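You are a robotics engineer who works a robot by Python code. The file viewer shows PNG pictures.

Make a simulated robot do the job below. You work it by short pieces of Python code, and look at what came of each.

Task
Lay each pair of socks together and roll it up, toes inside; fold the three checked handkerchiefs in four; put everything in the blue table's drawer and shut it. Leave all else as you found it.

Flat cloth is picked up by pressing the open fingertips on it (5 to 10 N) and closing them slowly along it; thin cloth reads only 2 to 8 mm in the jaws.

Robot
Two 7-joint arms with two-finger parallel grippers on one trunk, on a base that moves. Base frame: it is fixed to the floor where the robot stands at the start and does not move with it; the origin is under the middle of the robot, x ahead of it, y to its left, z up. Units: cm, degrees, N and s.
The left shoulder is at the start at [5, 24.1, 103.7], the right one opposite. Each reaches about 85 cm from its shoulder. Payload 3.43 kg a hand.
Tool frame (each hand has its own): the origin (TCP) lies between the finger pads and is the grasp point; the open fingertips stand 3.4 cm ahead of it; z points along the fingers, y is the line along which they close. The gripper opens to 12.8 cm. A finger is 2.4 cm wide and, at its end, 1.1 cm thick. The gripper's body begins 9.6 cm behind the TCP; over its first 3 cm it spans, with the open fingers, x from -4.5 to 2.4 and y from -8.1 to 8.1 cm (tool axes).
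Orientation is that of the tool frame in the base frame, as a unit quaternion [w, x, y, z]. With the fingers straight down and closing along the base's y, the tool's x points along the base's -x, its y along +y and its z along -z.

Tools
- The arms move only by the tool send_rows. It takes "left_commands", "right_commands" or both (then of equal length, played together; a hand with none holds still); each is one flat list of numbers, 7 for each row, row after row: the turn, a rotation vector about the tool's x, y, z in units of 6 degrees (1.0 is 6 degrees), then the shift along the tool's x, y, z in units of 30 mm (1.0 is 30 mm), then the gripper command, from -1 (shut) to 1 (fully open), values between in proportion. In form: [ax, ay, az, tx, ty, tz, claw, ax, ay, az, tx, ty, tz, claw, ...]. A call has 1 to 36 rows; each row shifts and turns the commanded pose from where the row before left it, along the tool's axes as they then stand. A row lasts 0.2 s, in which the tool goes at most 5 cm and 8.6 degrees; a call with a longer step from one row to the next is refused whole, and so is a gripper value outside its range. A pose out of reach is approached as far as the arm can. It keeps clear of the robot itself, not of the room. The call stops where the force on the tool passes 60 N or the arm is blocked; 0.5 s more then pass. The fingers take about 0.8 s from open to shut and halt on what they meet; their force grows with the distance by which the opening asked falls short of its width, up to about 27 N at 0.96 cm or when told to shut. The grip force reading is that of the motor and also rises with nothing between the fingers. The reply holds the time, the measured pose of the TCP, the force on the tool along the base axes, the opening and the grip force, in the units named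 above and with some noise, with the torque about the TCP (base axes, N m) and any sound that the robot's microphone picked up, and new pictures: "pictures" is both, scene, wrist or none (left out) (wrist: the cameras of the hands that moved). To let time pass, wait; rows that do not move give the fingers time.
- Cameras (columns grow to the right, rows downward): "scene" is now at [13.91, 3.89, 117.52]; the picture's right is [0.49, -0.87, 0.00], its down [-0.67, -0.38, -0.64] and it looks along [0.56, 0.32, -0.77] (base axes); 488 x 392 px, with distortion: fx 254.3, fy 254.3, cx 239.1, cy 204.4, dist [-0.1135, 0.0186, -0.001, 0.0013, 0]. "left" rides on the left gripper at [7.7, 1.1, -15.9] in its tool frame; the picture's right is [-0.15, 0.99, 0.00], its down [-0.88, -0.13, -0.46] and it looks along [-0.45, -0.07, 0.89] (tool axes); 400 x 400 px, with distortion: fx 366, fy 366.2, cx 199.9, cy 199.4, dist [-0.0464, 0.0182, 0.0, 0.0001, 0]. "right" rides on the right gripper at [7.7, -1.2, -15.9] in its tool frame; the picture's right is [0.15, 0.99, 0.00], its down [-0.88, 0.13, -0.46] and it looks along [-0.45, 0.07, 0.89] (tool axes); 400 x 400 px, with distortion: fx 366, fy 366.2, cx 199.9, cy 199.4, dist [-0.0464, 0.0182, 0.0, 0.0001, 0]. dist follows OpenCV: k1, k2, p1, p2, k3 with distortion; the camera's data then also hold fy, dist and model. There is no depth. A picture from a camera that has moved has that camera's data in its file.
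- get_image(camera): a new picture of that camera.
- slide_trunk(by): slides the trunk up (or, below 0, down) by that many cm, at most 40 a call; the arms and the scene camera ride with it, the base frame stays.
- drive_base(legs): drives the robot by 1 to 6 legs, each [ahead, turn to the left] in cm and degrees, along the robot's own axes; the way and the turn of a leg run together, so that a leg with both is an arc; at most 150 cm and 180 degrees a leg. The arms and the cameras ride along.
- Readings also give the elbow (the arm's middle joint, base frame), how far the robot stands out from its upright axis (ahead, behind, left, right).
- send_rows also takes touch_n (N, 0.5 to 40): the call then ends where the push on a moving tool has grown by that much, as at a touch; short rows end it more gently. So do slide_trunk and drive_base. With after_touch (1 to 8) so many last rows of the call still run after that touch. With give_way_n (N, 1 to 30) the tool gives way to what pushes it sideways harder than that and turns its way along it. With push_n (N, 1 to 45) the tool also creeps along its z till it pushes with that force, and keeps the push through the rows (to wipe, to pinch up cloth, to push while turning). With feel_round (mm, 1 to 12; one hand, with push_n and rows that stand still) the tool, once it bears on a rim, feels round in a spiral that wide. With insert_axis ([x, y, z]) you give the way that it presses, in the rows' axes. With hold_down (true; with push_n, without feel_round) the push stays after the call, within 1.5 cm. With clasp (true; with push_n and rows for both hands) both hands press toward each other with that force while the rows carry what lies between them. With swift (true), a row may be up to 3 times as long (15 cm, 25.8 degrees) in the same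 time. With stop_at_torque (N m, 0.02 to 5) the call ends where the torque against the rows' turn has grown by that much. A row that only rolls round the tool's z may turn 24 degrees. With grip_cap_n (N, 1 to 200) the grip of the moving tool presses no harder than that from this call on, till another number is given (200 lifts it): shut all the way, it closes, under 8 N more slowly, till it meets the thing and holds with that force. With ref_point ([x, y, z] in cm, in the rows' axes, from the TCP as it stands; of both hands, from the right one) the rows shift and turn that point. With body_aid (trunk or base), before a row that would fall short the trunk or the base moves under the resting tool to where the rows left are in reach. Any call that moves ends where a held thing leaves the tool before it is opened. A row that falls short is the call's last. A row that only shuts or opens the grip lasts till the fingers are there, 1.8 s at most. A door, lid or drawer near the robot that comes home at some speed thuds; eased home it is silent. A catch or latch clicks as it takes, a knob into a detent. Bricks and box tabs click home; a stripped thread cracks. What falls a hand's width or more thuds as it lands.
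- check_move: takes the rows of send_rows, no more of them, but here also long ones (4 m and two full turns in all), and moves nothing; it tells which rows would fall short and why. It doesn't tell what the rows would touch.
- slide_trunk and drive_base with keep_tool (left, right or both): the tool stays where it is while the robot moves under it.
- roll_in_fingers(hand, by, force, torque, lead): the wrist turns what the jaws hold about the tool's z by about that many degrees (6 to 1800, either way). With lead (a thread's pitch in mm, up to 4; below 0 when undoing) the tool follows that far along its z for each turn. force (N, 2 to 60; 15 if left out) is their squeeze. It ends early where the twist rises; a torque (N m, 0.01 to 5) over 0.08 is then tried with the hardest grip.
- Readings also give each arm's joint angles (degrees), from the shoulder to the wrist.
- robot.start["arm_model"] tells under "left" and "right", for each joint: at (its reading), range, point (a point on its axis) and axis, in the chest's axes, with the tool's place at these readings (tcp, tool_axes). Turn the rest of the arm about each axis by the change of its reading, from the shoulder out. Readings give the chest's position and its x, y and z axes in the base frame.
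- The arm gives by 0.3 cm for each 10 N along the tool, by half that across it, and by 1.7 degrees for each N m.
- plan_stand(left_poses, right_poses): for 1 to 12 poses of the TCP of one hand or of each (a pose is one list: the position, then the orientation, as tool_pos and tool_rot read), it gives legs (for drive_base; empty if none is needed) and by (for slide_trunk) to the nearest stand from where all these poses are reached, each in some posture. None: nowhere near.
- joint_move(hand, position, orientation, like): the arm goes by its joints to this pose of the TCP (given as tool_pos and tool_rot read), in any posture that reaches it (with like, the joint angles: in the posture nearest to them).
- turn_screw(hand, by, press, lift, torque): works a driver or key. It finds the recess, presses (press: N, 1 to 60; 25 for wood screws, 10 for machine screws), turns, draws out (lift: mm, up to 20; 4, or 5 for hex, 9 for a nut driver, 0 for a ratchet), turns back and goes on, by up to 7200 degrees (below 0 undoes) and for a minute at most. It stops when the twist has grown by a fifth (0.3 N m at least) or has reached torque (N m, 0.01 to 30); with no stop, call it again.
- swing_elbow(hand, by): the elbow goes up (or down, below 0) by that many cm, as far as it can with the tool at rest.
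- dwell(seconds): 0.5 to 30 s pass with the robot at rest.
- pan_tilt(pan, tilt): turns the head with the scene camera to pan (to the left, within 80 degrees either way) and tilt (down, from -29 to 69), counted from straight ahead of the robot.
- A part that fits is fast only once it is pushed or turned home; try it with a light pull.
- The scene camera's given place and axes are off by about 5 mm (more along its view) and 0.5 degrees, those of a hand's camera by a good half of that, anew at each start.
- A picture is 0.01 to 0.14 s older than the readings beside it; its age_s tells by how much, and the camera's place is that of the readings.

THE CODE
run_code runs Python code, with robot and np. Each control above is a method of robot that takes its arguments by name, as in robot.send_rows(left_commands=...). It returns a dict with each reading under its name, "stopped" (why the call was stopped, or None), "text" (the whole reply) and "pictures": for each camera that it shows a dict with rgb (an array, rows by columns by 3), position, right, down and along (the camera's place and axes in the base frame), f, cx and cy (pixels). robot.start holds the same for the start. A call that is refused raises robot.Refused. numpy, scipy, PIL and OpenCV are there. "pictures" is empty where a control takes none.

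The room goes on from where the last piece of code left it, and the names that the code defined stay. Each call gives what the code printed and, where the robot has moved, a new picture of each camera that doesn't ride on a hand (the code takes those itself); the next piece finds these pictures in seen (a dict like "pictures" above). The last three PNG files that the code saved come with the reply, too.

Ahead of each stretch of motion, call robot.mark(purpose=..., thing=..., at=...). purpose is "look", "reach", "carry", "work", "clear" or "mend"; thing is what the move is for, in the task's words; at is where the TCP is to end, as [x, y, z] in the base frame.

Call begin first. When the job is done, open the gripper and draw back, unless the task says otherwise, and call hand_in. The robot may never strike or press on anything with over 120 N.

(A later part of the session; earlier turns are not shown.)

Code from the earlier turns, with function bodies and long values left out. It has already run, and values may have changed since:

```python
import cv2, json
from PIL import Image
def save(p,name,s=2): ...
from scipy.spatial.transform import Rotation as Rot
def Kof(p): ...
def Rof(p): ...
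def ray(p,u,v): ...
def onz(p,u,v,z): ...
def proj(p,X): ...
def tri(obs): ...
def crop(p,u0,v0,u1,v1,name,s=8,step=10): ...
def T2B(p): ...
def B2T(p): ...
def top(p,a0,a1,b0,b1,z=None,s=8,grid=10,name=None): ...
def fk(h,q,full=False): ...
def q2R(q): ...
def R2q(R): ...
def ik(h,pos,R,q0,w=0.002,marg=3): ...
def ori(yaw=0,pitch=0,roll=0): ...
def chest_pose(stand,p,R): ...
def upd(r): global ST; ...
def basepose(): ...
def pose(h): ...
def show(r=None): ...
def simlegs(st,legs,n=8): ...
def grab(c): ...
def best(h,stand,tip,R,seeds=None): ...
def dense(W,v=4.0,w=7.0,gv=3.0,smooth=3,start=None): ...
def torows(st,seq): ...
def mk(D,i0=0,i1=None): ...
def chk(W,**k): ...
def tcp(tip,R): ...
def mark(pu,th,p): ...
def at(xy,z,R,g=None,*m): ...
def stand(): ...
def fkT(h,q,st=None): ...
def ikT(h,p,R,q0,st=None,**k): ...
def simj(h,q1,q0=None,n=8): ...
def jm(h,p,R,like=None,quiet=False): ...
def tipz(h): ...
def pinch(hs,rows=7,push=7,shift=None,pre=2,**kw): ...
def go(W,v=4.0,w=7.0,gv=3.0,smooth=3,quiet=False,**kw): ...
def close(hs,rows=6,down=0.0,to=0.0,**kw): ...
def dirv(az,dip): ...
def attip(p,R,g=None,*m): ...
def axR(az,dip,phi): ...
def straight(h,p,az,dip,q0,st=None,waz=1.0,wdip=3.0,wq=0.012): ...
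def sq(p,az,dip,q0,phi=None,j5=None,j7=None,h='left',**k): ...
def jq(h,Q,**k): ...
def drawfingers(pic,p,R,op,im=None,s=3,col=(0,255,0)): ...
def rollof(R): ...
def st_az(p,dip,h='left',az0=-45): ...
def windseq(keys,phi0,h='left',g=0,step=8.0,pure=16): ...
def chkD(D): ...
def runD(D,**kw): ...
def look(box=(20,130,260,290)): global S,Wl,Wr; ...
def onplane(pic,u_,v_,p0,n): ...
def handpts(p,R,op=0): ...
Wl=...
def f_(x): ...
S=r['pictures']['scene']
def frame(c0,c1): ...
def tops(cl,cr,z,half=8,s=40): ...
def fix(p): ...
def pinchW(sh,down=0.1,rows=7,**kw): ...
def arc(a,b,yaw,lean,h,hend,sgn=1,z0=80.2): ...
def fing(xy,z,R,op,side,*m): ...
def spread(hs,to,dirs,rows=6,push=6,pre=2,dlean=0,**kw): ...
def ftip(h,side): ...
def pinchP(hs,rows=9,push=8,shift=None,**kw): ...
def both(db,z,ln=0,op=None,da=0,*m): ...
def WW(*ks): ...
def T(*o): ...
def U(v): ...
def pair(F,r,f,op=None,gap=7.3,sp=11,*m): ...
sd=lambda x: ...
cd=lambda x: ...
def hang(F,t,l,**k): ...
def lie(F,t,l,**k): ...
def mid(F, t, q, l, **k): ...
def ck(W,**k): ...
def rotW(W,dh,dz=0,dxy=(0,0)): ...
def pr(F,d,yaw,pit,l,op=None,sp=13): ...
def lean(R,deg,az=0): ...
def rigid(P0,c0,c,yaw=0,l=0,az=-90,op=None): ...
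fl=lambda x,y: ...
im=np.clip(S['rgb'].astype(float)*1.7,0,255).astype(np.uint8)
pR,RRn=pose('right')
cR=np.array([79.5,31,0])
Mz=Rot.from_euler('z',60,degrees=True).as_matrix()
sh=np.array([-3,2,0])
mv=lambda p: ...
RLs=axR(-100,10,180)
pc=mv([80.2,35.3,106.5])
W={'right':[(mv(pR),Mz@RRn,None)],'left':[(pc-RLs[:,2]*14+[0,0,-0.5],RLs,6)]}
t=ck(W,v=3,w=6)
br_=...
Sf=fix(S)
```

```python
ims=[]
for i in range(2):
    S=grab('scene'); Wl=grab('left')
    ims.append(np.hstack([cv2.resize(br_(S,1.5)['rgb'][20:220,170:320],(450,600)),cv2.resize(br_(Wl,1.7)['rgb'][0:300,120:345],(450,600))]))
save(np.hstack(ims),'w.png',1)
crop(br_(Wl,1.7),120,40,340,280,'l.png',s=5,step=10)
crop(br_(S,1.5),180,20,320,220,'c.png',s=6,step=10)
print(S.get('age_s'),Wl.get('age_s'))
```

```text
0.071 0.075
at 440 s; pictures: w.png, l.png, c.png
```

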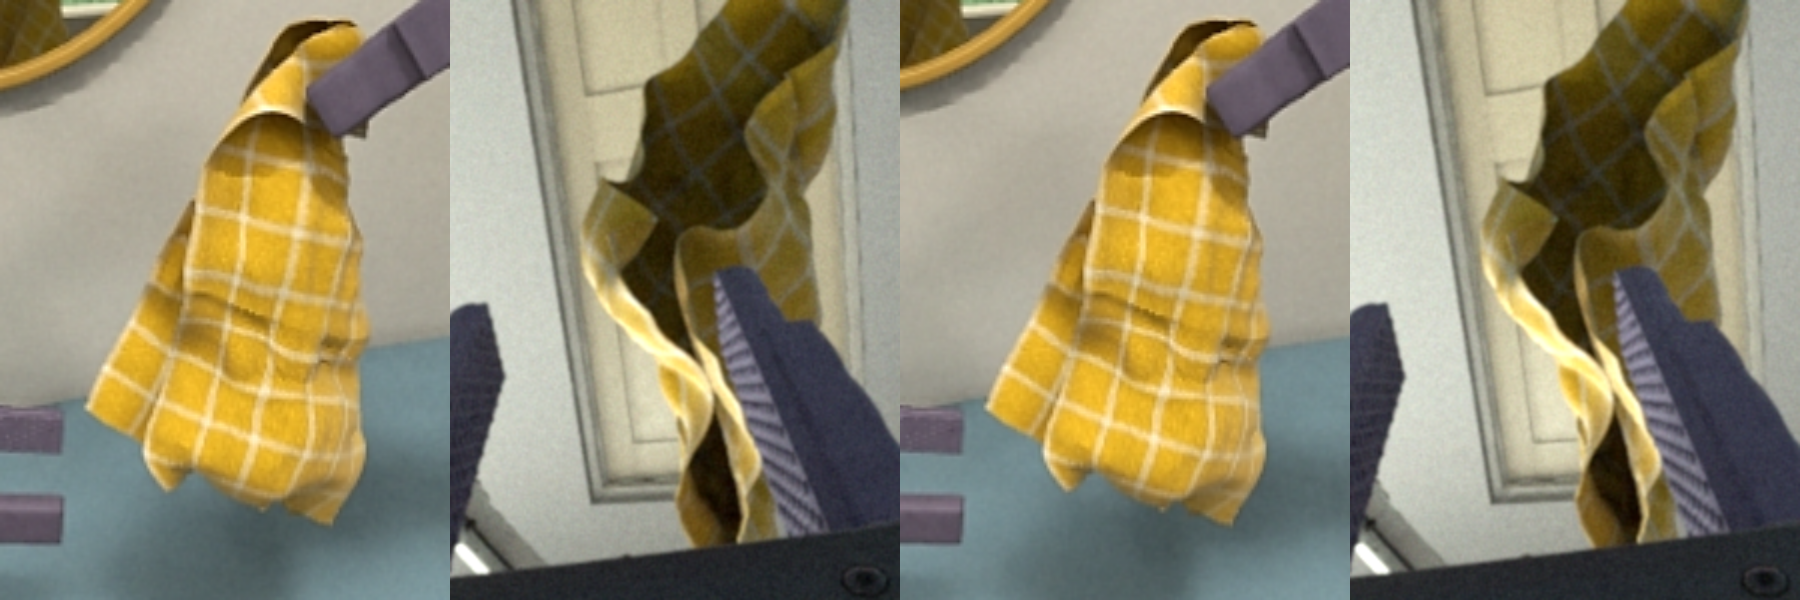

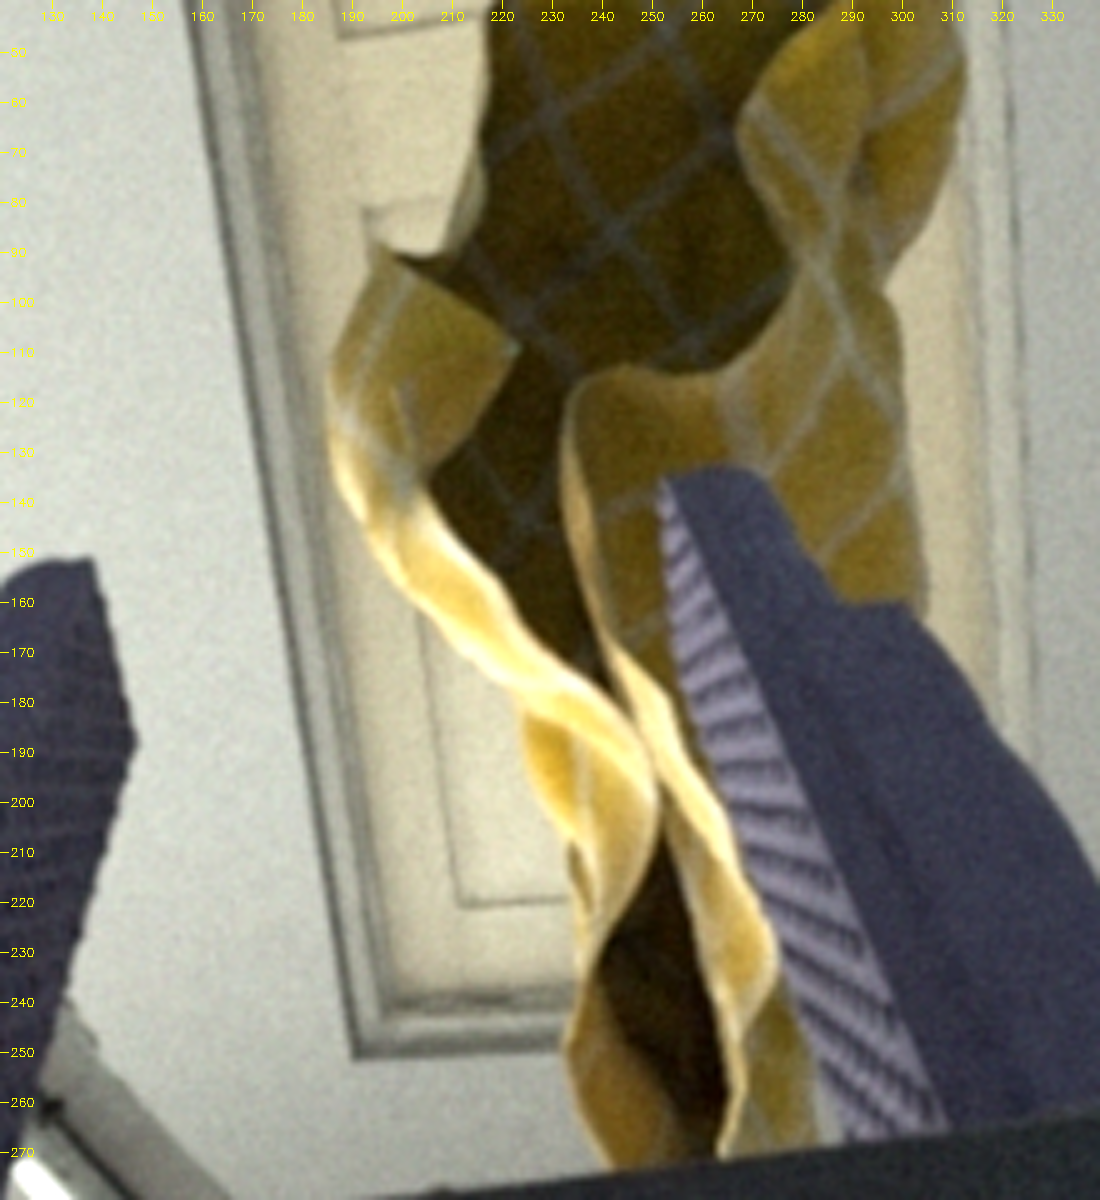

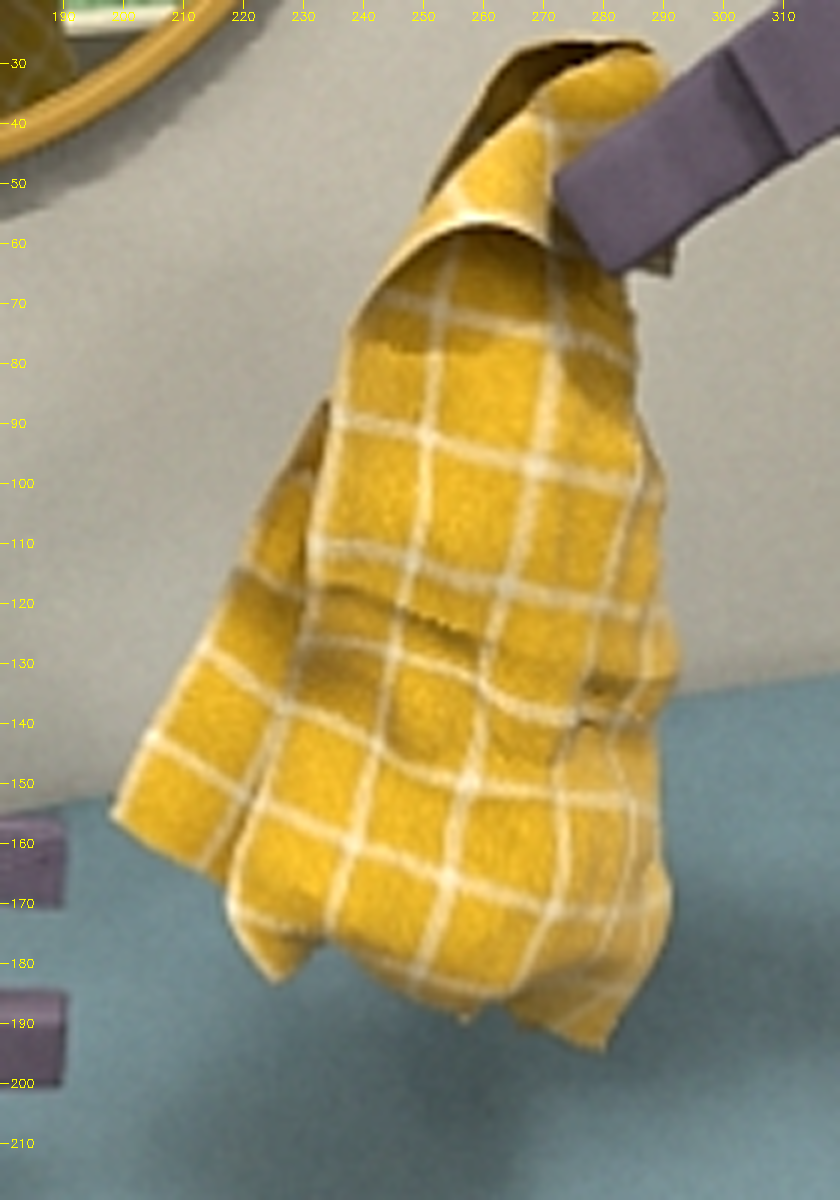

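```python
Sf=fix(S)
im=cv2.resize(br_(Wl,1.7)['rgb'],None,fx=3,fy=3,interpolation=cv2.INTER_CUBIC)
for (u,v),col in [((198,155.5),(255,0,0)),((205,142),(255,0,255)),((213,163),(0,255,255)),((225.5,183),(0,255,0)),((218,170),(0,0,255))]:
    o,d=ray(Sf,u,v); pts=np.array([o+d*s for s in np.arange(34,56,1.0)]); uv=proj(Wl,pts)
    for i,(p,q) in enumerate(zip(pts,uv)):
        x,y=((q+.5)*3).astype(int); cv2.circle(im,(x,y),3,col,-1)
        if i%2==0: cv2.putText(im,'%d'%(34+i),(x+4,y-4),0,0.45,col,1)
    print(u,v,[(s,np.round(B2T(o+d*s),1).tolist()) for s in (40,42,44,46,48)])
Image.fromarray(im[100:900,300:1100]).resize((1400,1400)).save('l.png')
```

```text
198 155.5 [(40, [76.6, 44.7, 110.5]), (42, [78.3, 44.5, 109.4]), (44, [79.9, 44.3, 108.3]), (46, [81.5, 44.1, 107.1]), (48, [83.2, 43.9, 106.0])]
205 142 [(40, [77.5, 43.2, 112.1]), (42, [79.1, 43.0, 111.1]), (44, [80.8, 42.7, 110.0]), (46, [82.5, 42.4, 109.0]), (48, [84.2, 42.1, 108.0])]
213 163 [(40, [75.5, 42.6, 109.4]), (42, [77.1, 42.3, 108.2]), (44, [78.7, 42.0, 107.0]), (46, [80.3, 41.7, 105.9]), (48, [81.9, 41.4, 104.7])]
225.5 183 [(40, [73.2, 41.4, 106.9]), (42, [74.7, 41.0, 105.6]), (44, [76.1, 40.6, 104.3]), (46, [77.6, 40.3, 103.0]), (48, [79.1, 39.9, 101.7])]
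218 170 [(40, [74.7, 42.1, 108.5]), (42, [76.3, 41.8, 107.3]), (44, [77.8, 41.4, 106.0]), (46, [79.4, 41.1, 104.8]), (48, [80.9, 40.8, 103.6])]
at 440 s; pictures: l.png
```

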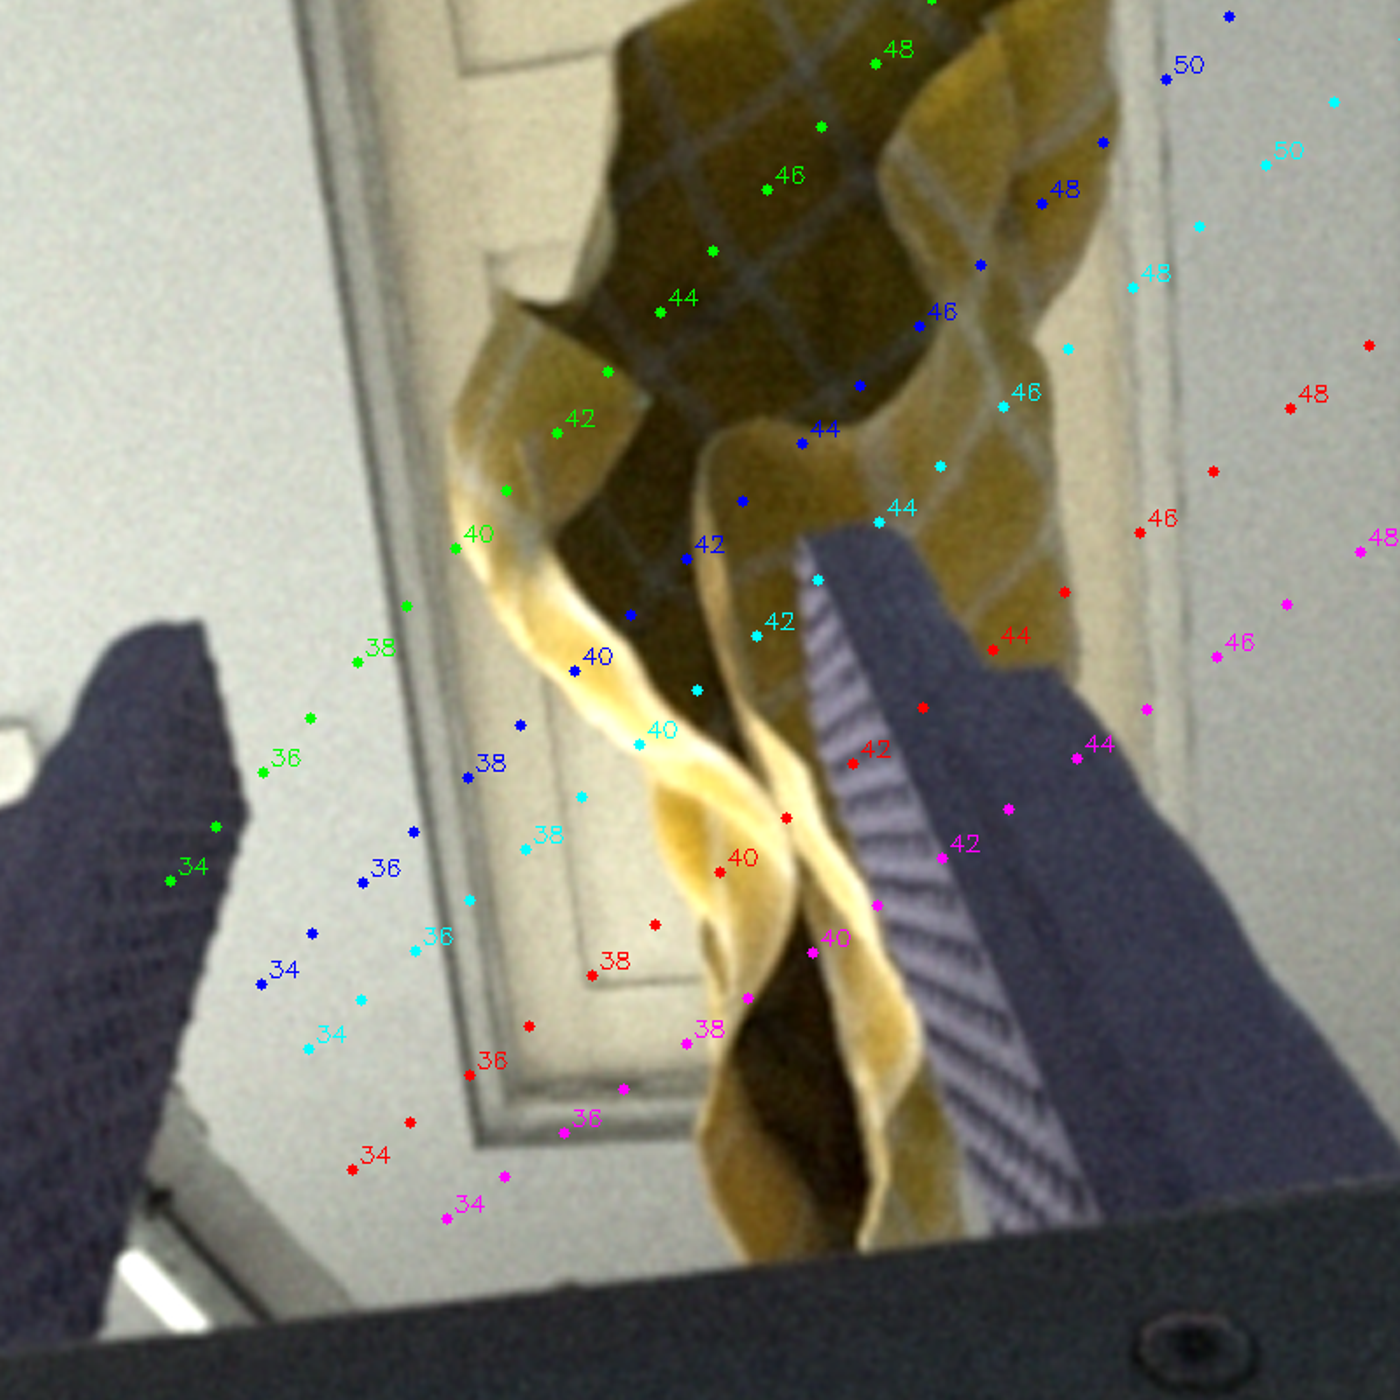

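```python
RLs=axR(-95,8,180)
W={'left':[attip([77.5,46.0,109.6],RLs,5),attip([77.2,42.7,109.7],RLs,4)]}
t=ck(W,v=1.6); print(t)
if 'every' in t:
    mark('reach','yellow handkerchief',W['left'][-1][0])
    r=go(W,v=1.6,smooth=2)
    look(None)
    crop(br_(Wl,1.7),100,60,320,280,'l.png',s=5,step=10)
    crop(br_(S,1.5),170,100,290,210,'c.png',s=9,step=10)
```

```text
6: every row is in reach
t 441.7 stopped None base [ 28.63  53.86 -18.  ] zc 118.75
  left [ 77.46  46.04 110.18] z [-0.09 -0.99 -0.14] y [ 1.   -0.09  0.  ] open 3.97 gf 0.1 F [ 0.11  3.07 -2.8 ] q [57.3, 58.8, -58.6, 107.7, 141.4, -37.0, -66.5]
  right [ 73.97  30.81 126.  ] z [ 0.47  0.6  -0.64] y [ 0.79 -0.62  0.  ] open 0.2 gf 11.4 F [-1.34 -0.13 -1.  ] q [111.5, 46.0, -77.9, 93.8, -58.3, 67.4, -15.8]
  > left joints allow a turn about the tool's z of: [120.0, -250.0]
at 442 s; pictures: scene, w.png, l.png, c.png
```

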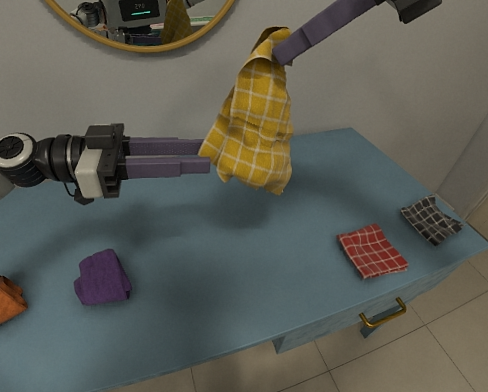

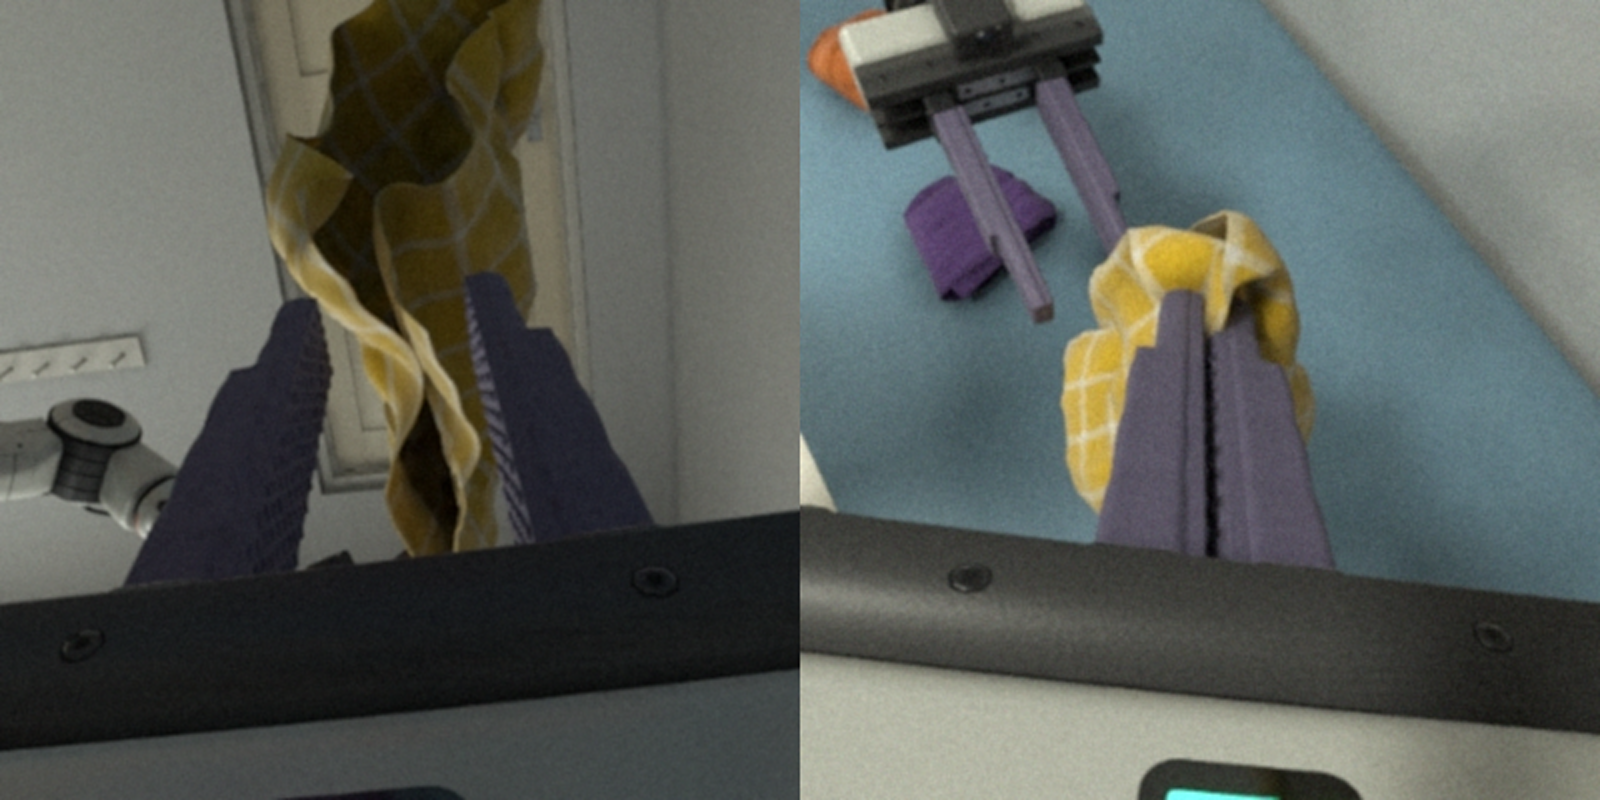

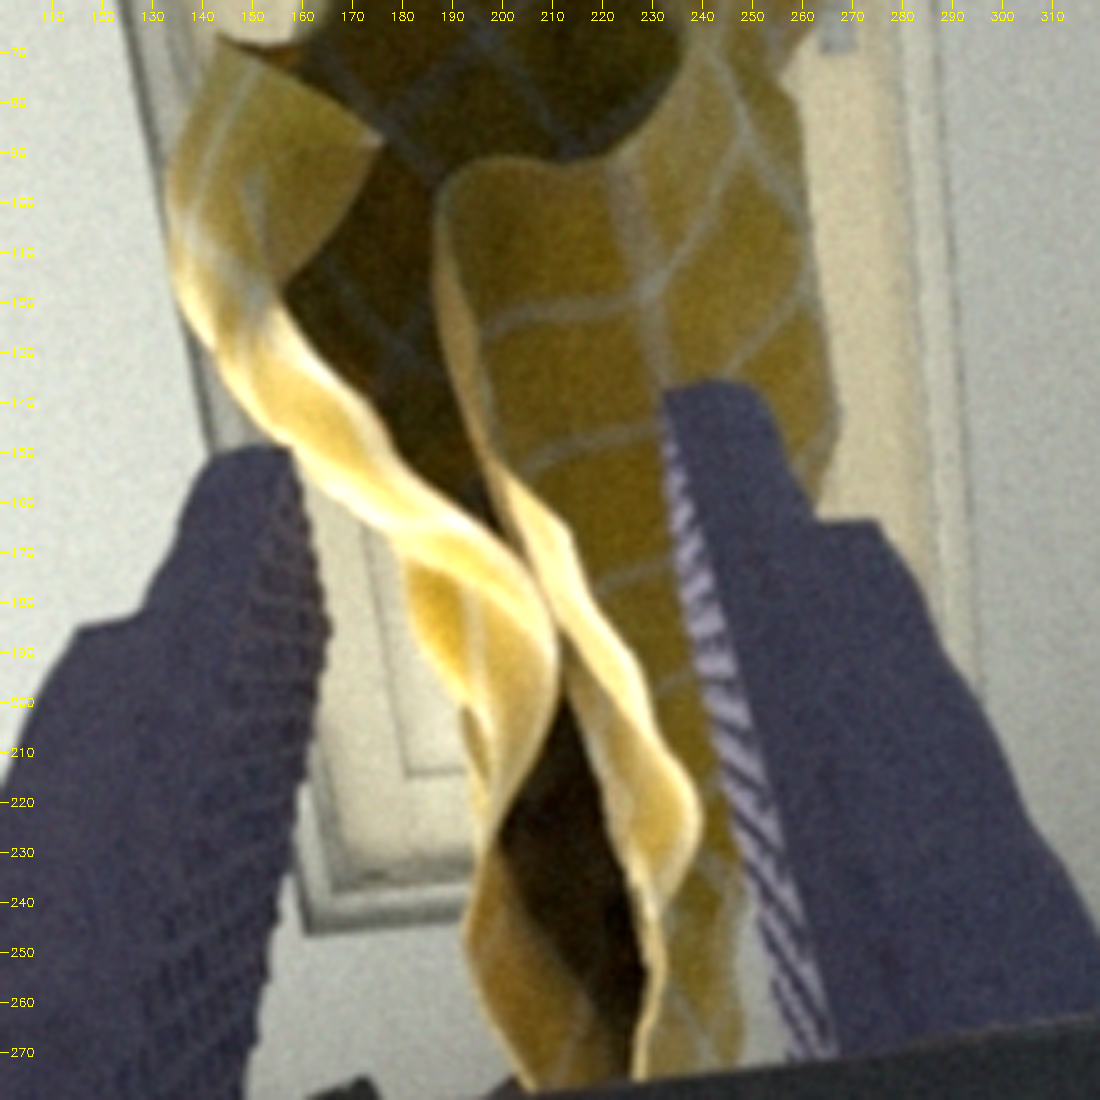

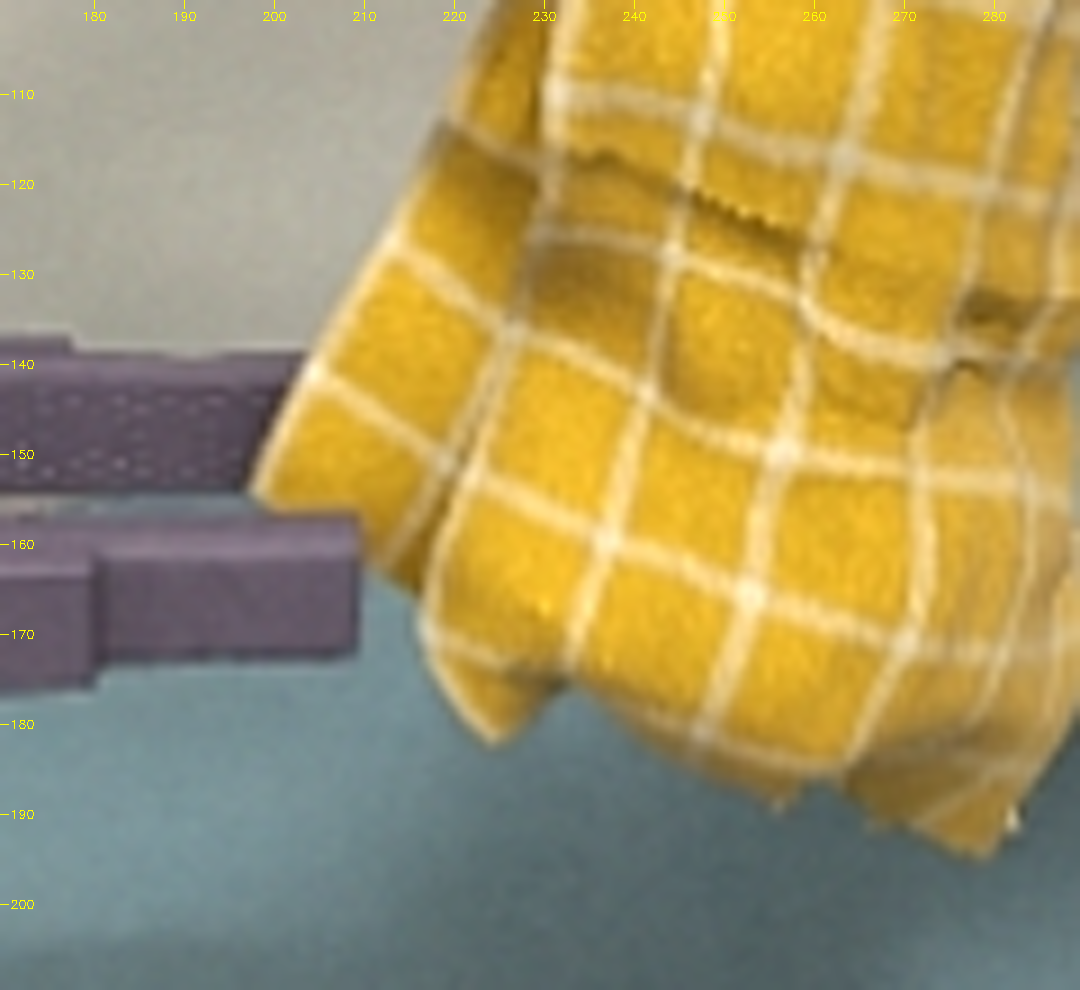

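```python
mark('reach','yellow handkerchief',attip([77.3,42.0,109.9],RLs)[0])
r=go({'left':[attip([77.3,42.0,109.9],RLs,0,3),attip([77.3,42.0,109.9],RLs,0,1)]},v=1.6,gv=2,smooth=1)
RLh=ori(-90,35); RRh=ori(-110,-15)
W={'left':[attip([73,48,112],ori(-92,60)),attip([66,51,114],RLh)],'right':[attip([72,30,119],ori(-120,-32)),attip([66,28.5,114],RRh)]}
t=ck(W,v=3,w=6); print(t)
if 'every' in t:
    mark('work','yellow handkerchief',W['left'][-1][0])
    r=go(W,v=3,w=6)
    look(None)
    crop(br_(S,1.3),140,60,400,330,'c.png',s=5,step=20)
```

```text
t 442.6 stopped None base [ 28.63  53.86 -18.  ] zc 118.75
  left [ 77.6   45.42 110.41] z [-0.09 -0.99 -0.14] y [ 1.   -0.09  0.  ] open 0.17 gf 27.4 F [-0.61  2.59 -2.6 ] q [58.3, 57.8, -59.1, 107.2, 140.5, -36.8, -65.5]
  right [ 73.98  30.79 125.99] z [ 0.47  0.6  -0.64] y [ 0.79 -0.62  0.  ] open 0.2 gf 11.6 F [-1.34 -0.13 -1.  ] q [111.5, 46.0, -77.9, 93.8, -58.3, 67.4, -15.8]
  > left joints allow a turn about the tool's z of: [120.0, -250.0]
10: every row is in reach
t 445.7 stopped None base [ 28.63  53.86 -18.  ] zc 118.68
  left [ 66.03  52.91 116.79] z [-0.01 -0.58 -0.82] y [ 1.   -0.   -0.01] open 0.17 gf 26.7 F [-0.27  0.42 -1.4 ] q [106.1, 59.2, -70.2, 125.3, 117.6, -76.2, 0.8]
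  right [ 65.65  27.65 117.28] z [ 0.09  0.24 -0.97] y [ 0.94 -0.34 -0.  ] open 0.2 gf 10.9 F [0.72 1.33 0.4 ] q [116.5, 40.8, -85.8, 96.4, -59.6, 95.2, -26.3]
  > left joints allow a turn about the tool's z of: [180.0, -180.0]
  > right joints allow a turn about the tool's z of: [230.0, -150.0]
at 447 s; pictures: scene, w.png, c.png
```

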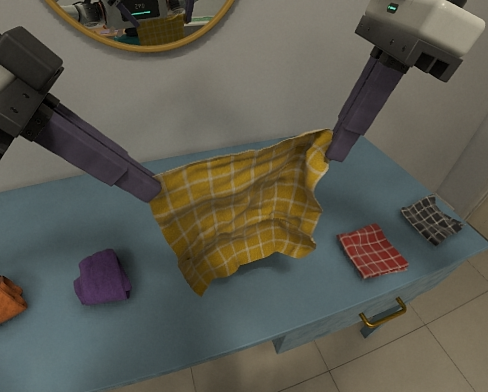

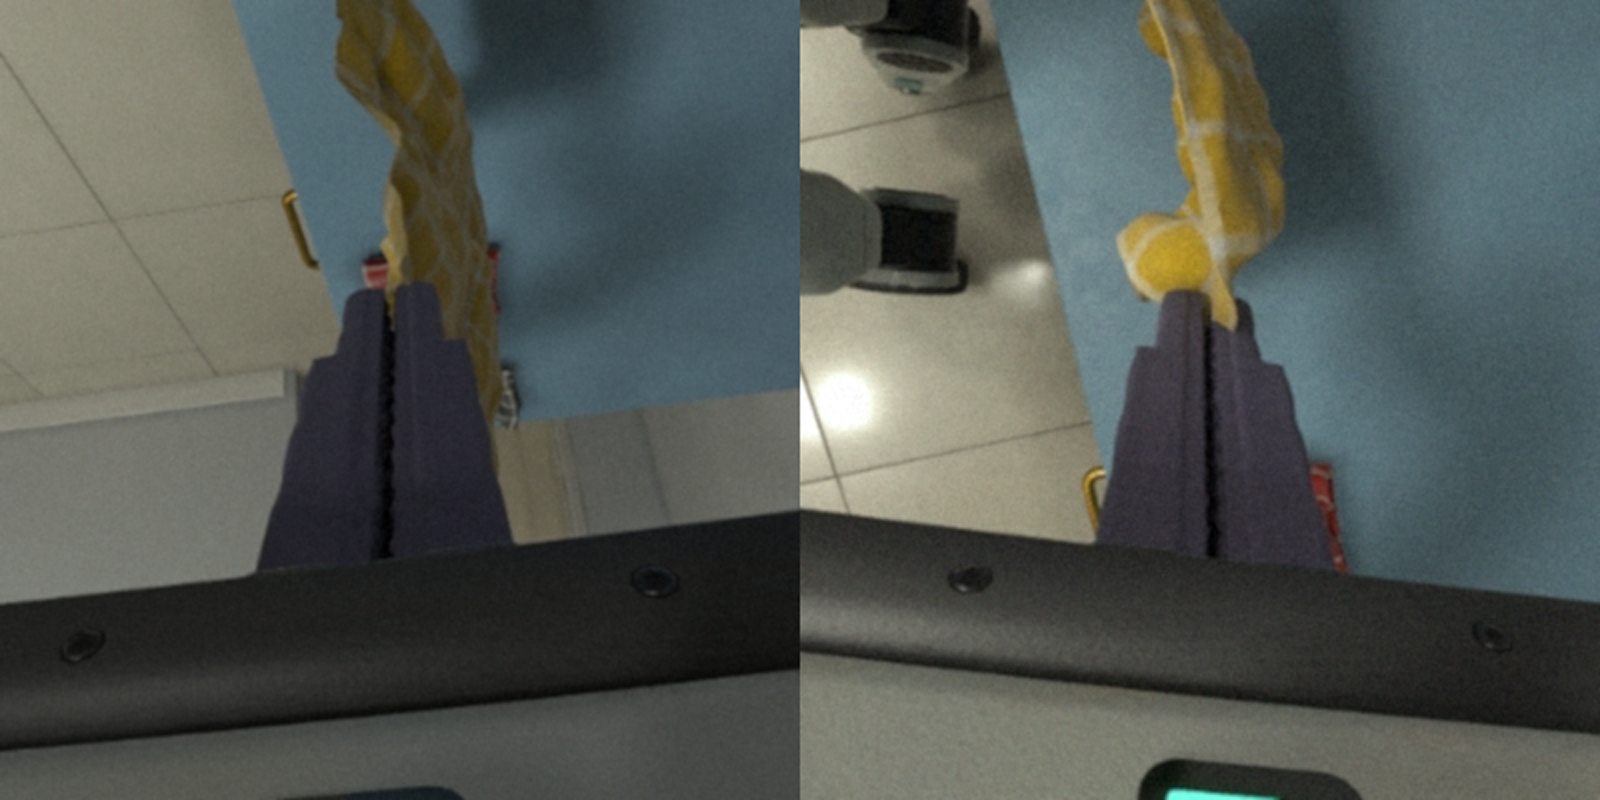

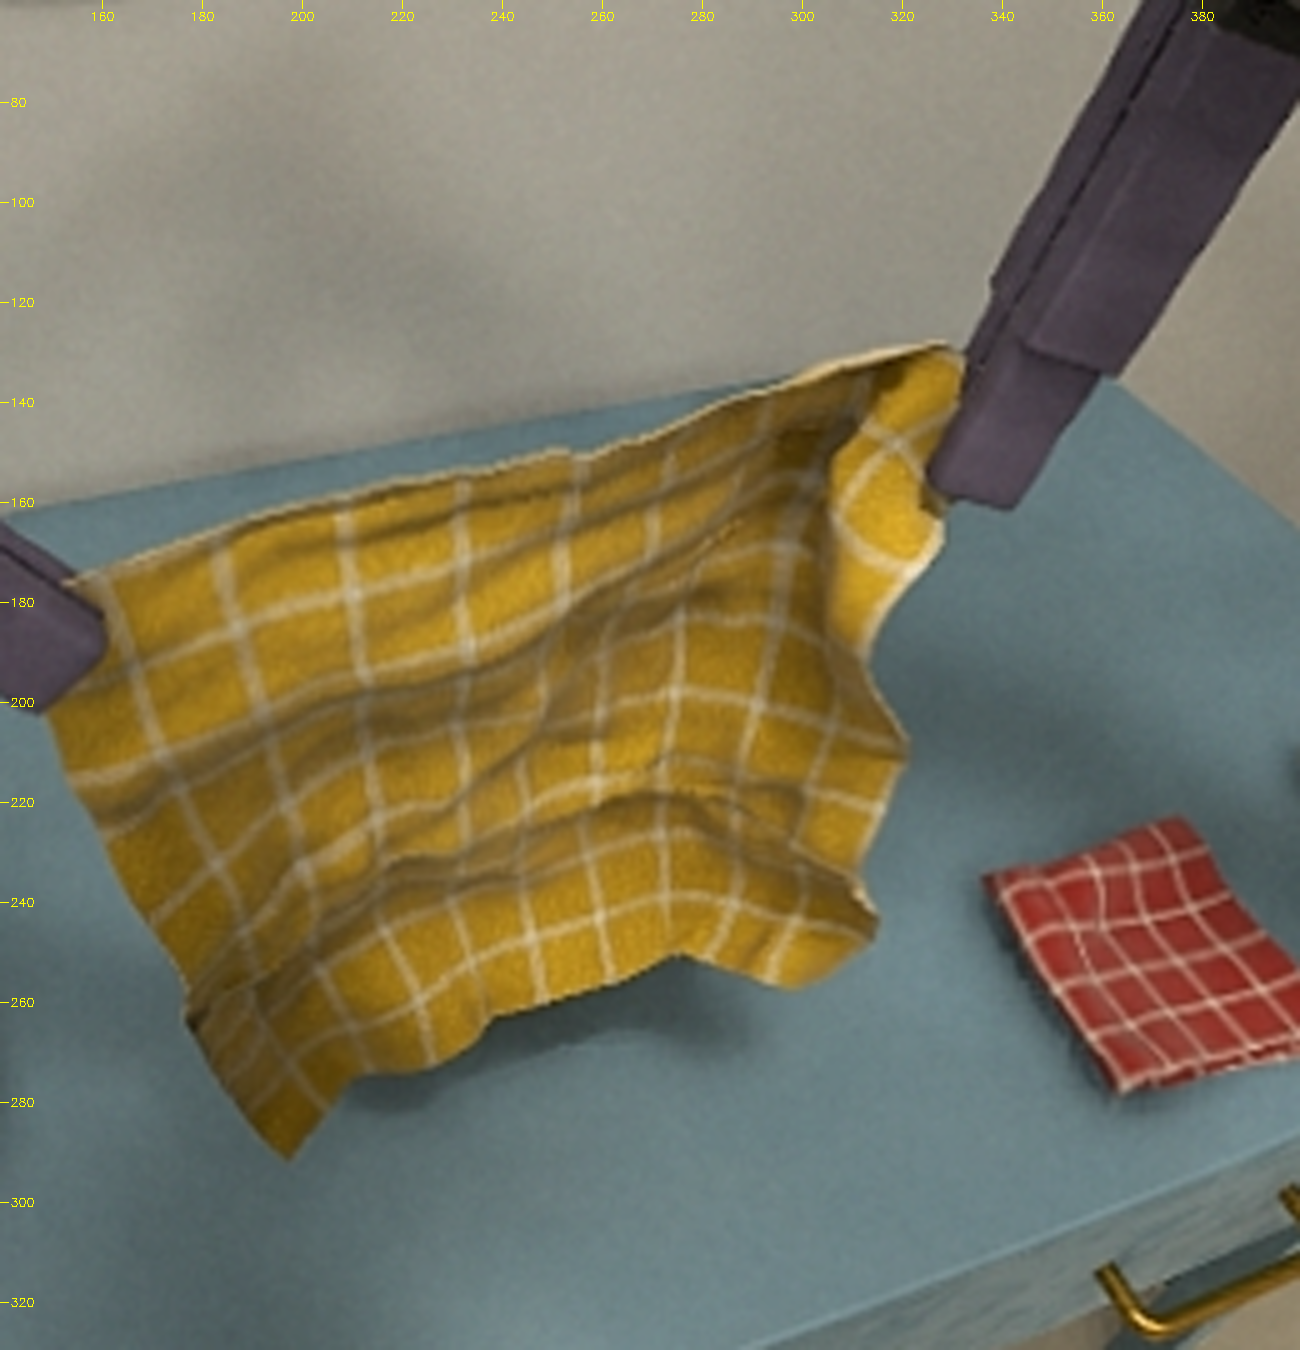

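```python
RLv=ori(-90,30); RRv=ori(-105,-12); bl,br=51.0,28.5
for a,l in [(48.5,-15),(50,-15),(51,-18)]:
    W={'left':[attip([57,bl,111],lean(RLv,l/2)),attip([a,bl,108.5],lean(RLv,l)),attip([a,bl,99],lean(RLv,l)),attip([59,bl,93],lean(RLv,0)),attip([77,bl,93],lean(RLv,12))],
       'right':[attip([57,br,110],lean(RRv,l/2)),attip([a,br,107.5],lean(RRv,l)),attip([a,br,98],lean(RRv,l)),attip([59,br,92],lean(RRv,0)),attip([77,br,92],lean(RRv,12))]}
    t=ck(W,v=3); print(a,t)
    if 'every' in t: break
if 'every' in t:
    mark('work','yellow handkerchief',W['left'][-1][0])
    r=go(W,v=3)
    look(None)
    top(fix(S),52,92,15,62,s=22,grid=5,name='t.png')
    crop(br_(S,1.3),170,170,350,330,'c.png',s=7,step=20)
```

```text
48.5 21: left hand would fall short: row 7, 8, 9, 10, 11 (row 7: joint 4 at its end (1 is at the shoulder); short by 2.1 cm and 1.0 degrees
50 20: left hand would fall short: row 7, 8, 9, 10 (row 7: joint 4 at its end (1 is at the shoulder); short by 2.0 cm and 1.0 degrees
51 20: left hand would fall short: row 8, 9, 10, 11, 12 (row 8: joint 4 at its end (1 is at the shoulder); short by 2.9 cm and 0.0 degrees
at 449 s; pictures: scene
```

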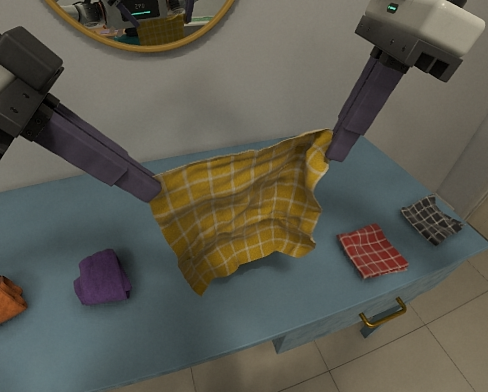

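```python
RRv=ori(-105,-12); bl,br=49.0,26.5
for a,l,pt in [(49,-15,15),(49,-22,15),(50,-22,10),(51,-22,5)]:
    RLv=ori(-90,pt)
    W={'left':[attip([57,bl+1,111],lean(ori(-90,24),l/2)),attip([a,bl,108.5],lean(RLv,l)),attip([a,bl,99],lean(RLv,l)),attip([59,bl,93],lean(RLv,-5)),attip([77,bl,93],lean(ori(-90,25),12))],
       'right':[attip([57,br+1,110],lean(RRv,-7)),attip([a,br,107.5],lean(RRv,-15)),attip([a,br,98],lean(RRv,-15)),attip([59,br,92],lean(RRv,0)),attip([77,br,92],lean(RRv,12))]}
    t=ck(W,v=3); print(a,l,pt,t)
    if 'every' in t: break
if 'every' in t:
    mark('work','yellow handkerchief',W['left'][-1][0])
    r=go(W,v=3)
    look(None)
    top(fix(S),52,92,15,62,s=22,grid=5,name='t.png')
    crop(br_(S,1.3),170,170,350,330,'c.png',s=7,step=20)
```

```text
49 -15 15 21: every row is in reach
t 454.2 stopped None base [ 28.63  53.86 -18.  ] zc 118.63
  left [76.32 50.42 96.07] z [ 0.19 -0.42 -0.89] y [0.98 0.   0.21] open 0.17 gf 26.6 F [-0.27  0.96 -1.  ] q [95.8, 50.8, -100.0, 119.9, 79.2, -57.9, -1.8]
  right [76.13 25.76 95.26] z [ 0.25  0.2  -0.95] y [ 0.95 -0.26  0.2 ] open 0.2 gf 11.4 F [-2.05  0.25 -1.3 ] q [92.6, 38.1, -95.5, 93.9, -88.1, 67.3, -38.6]
  > left joints allow a turn about the tool's z of: [170.0, -170.0]
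  > right joints allow a turn about the tool's z of: [210.0, -130.0]
at 454 s; pictures: scene, w.png, t.png, c.png
```

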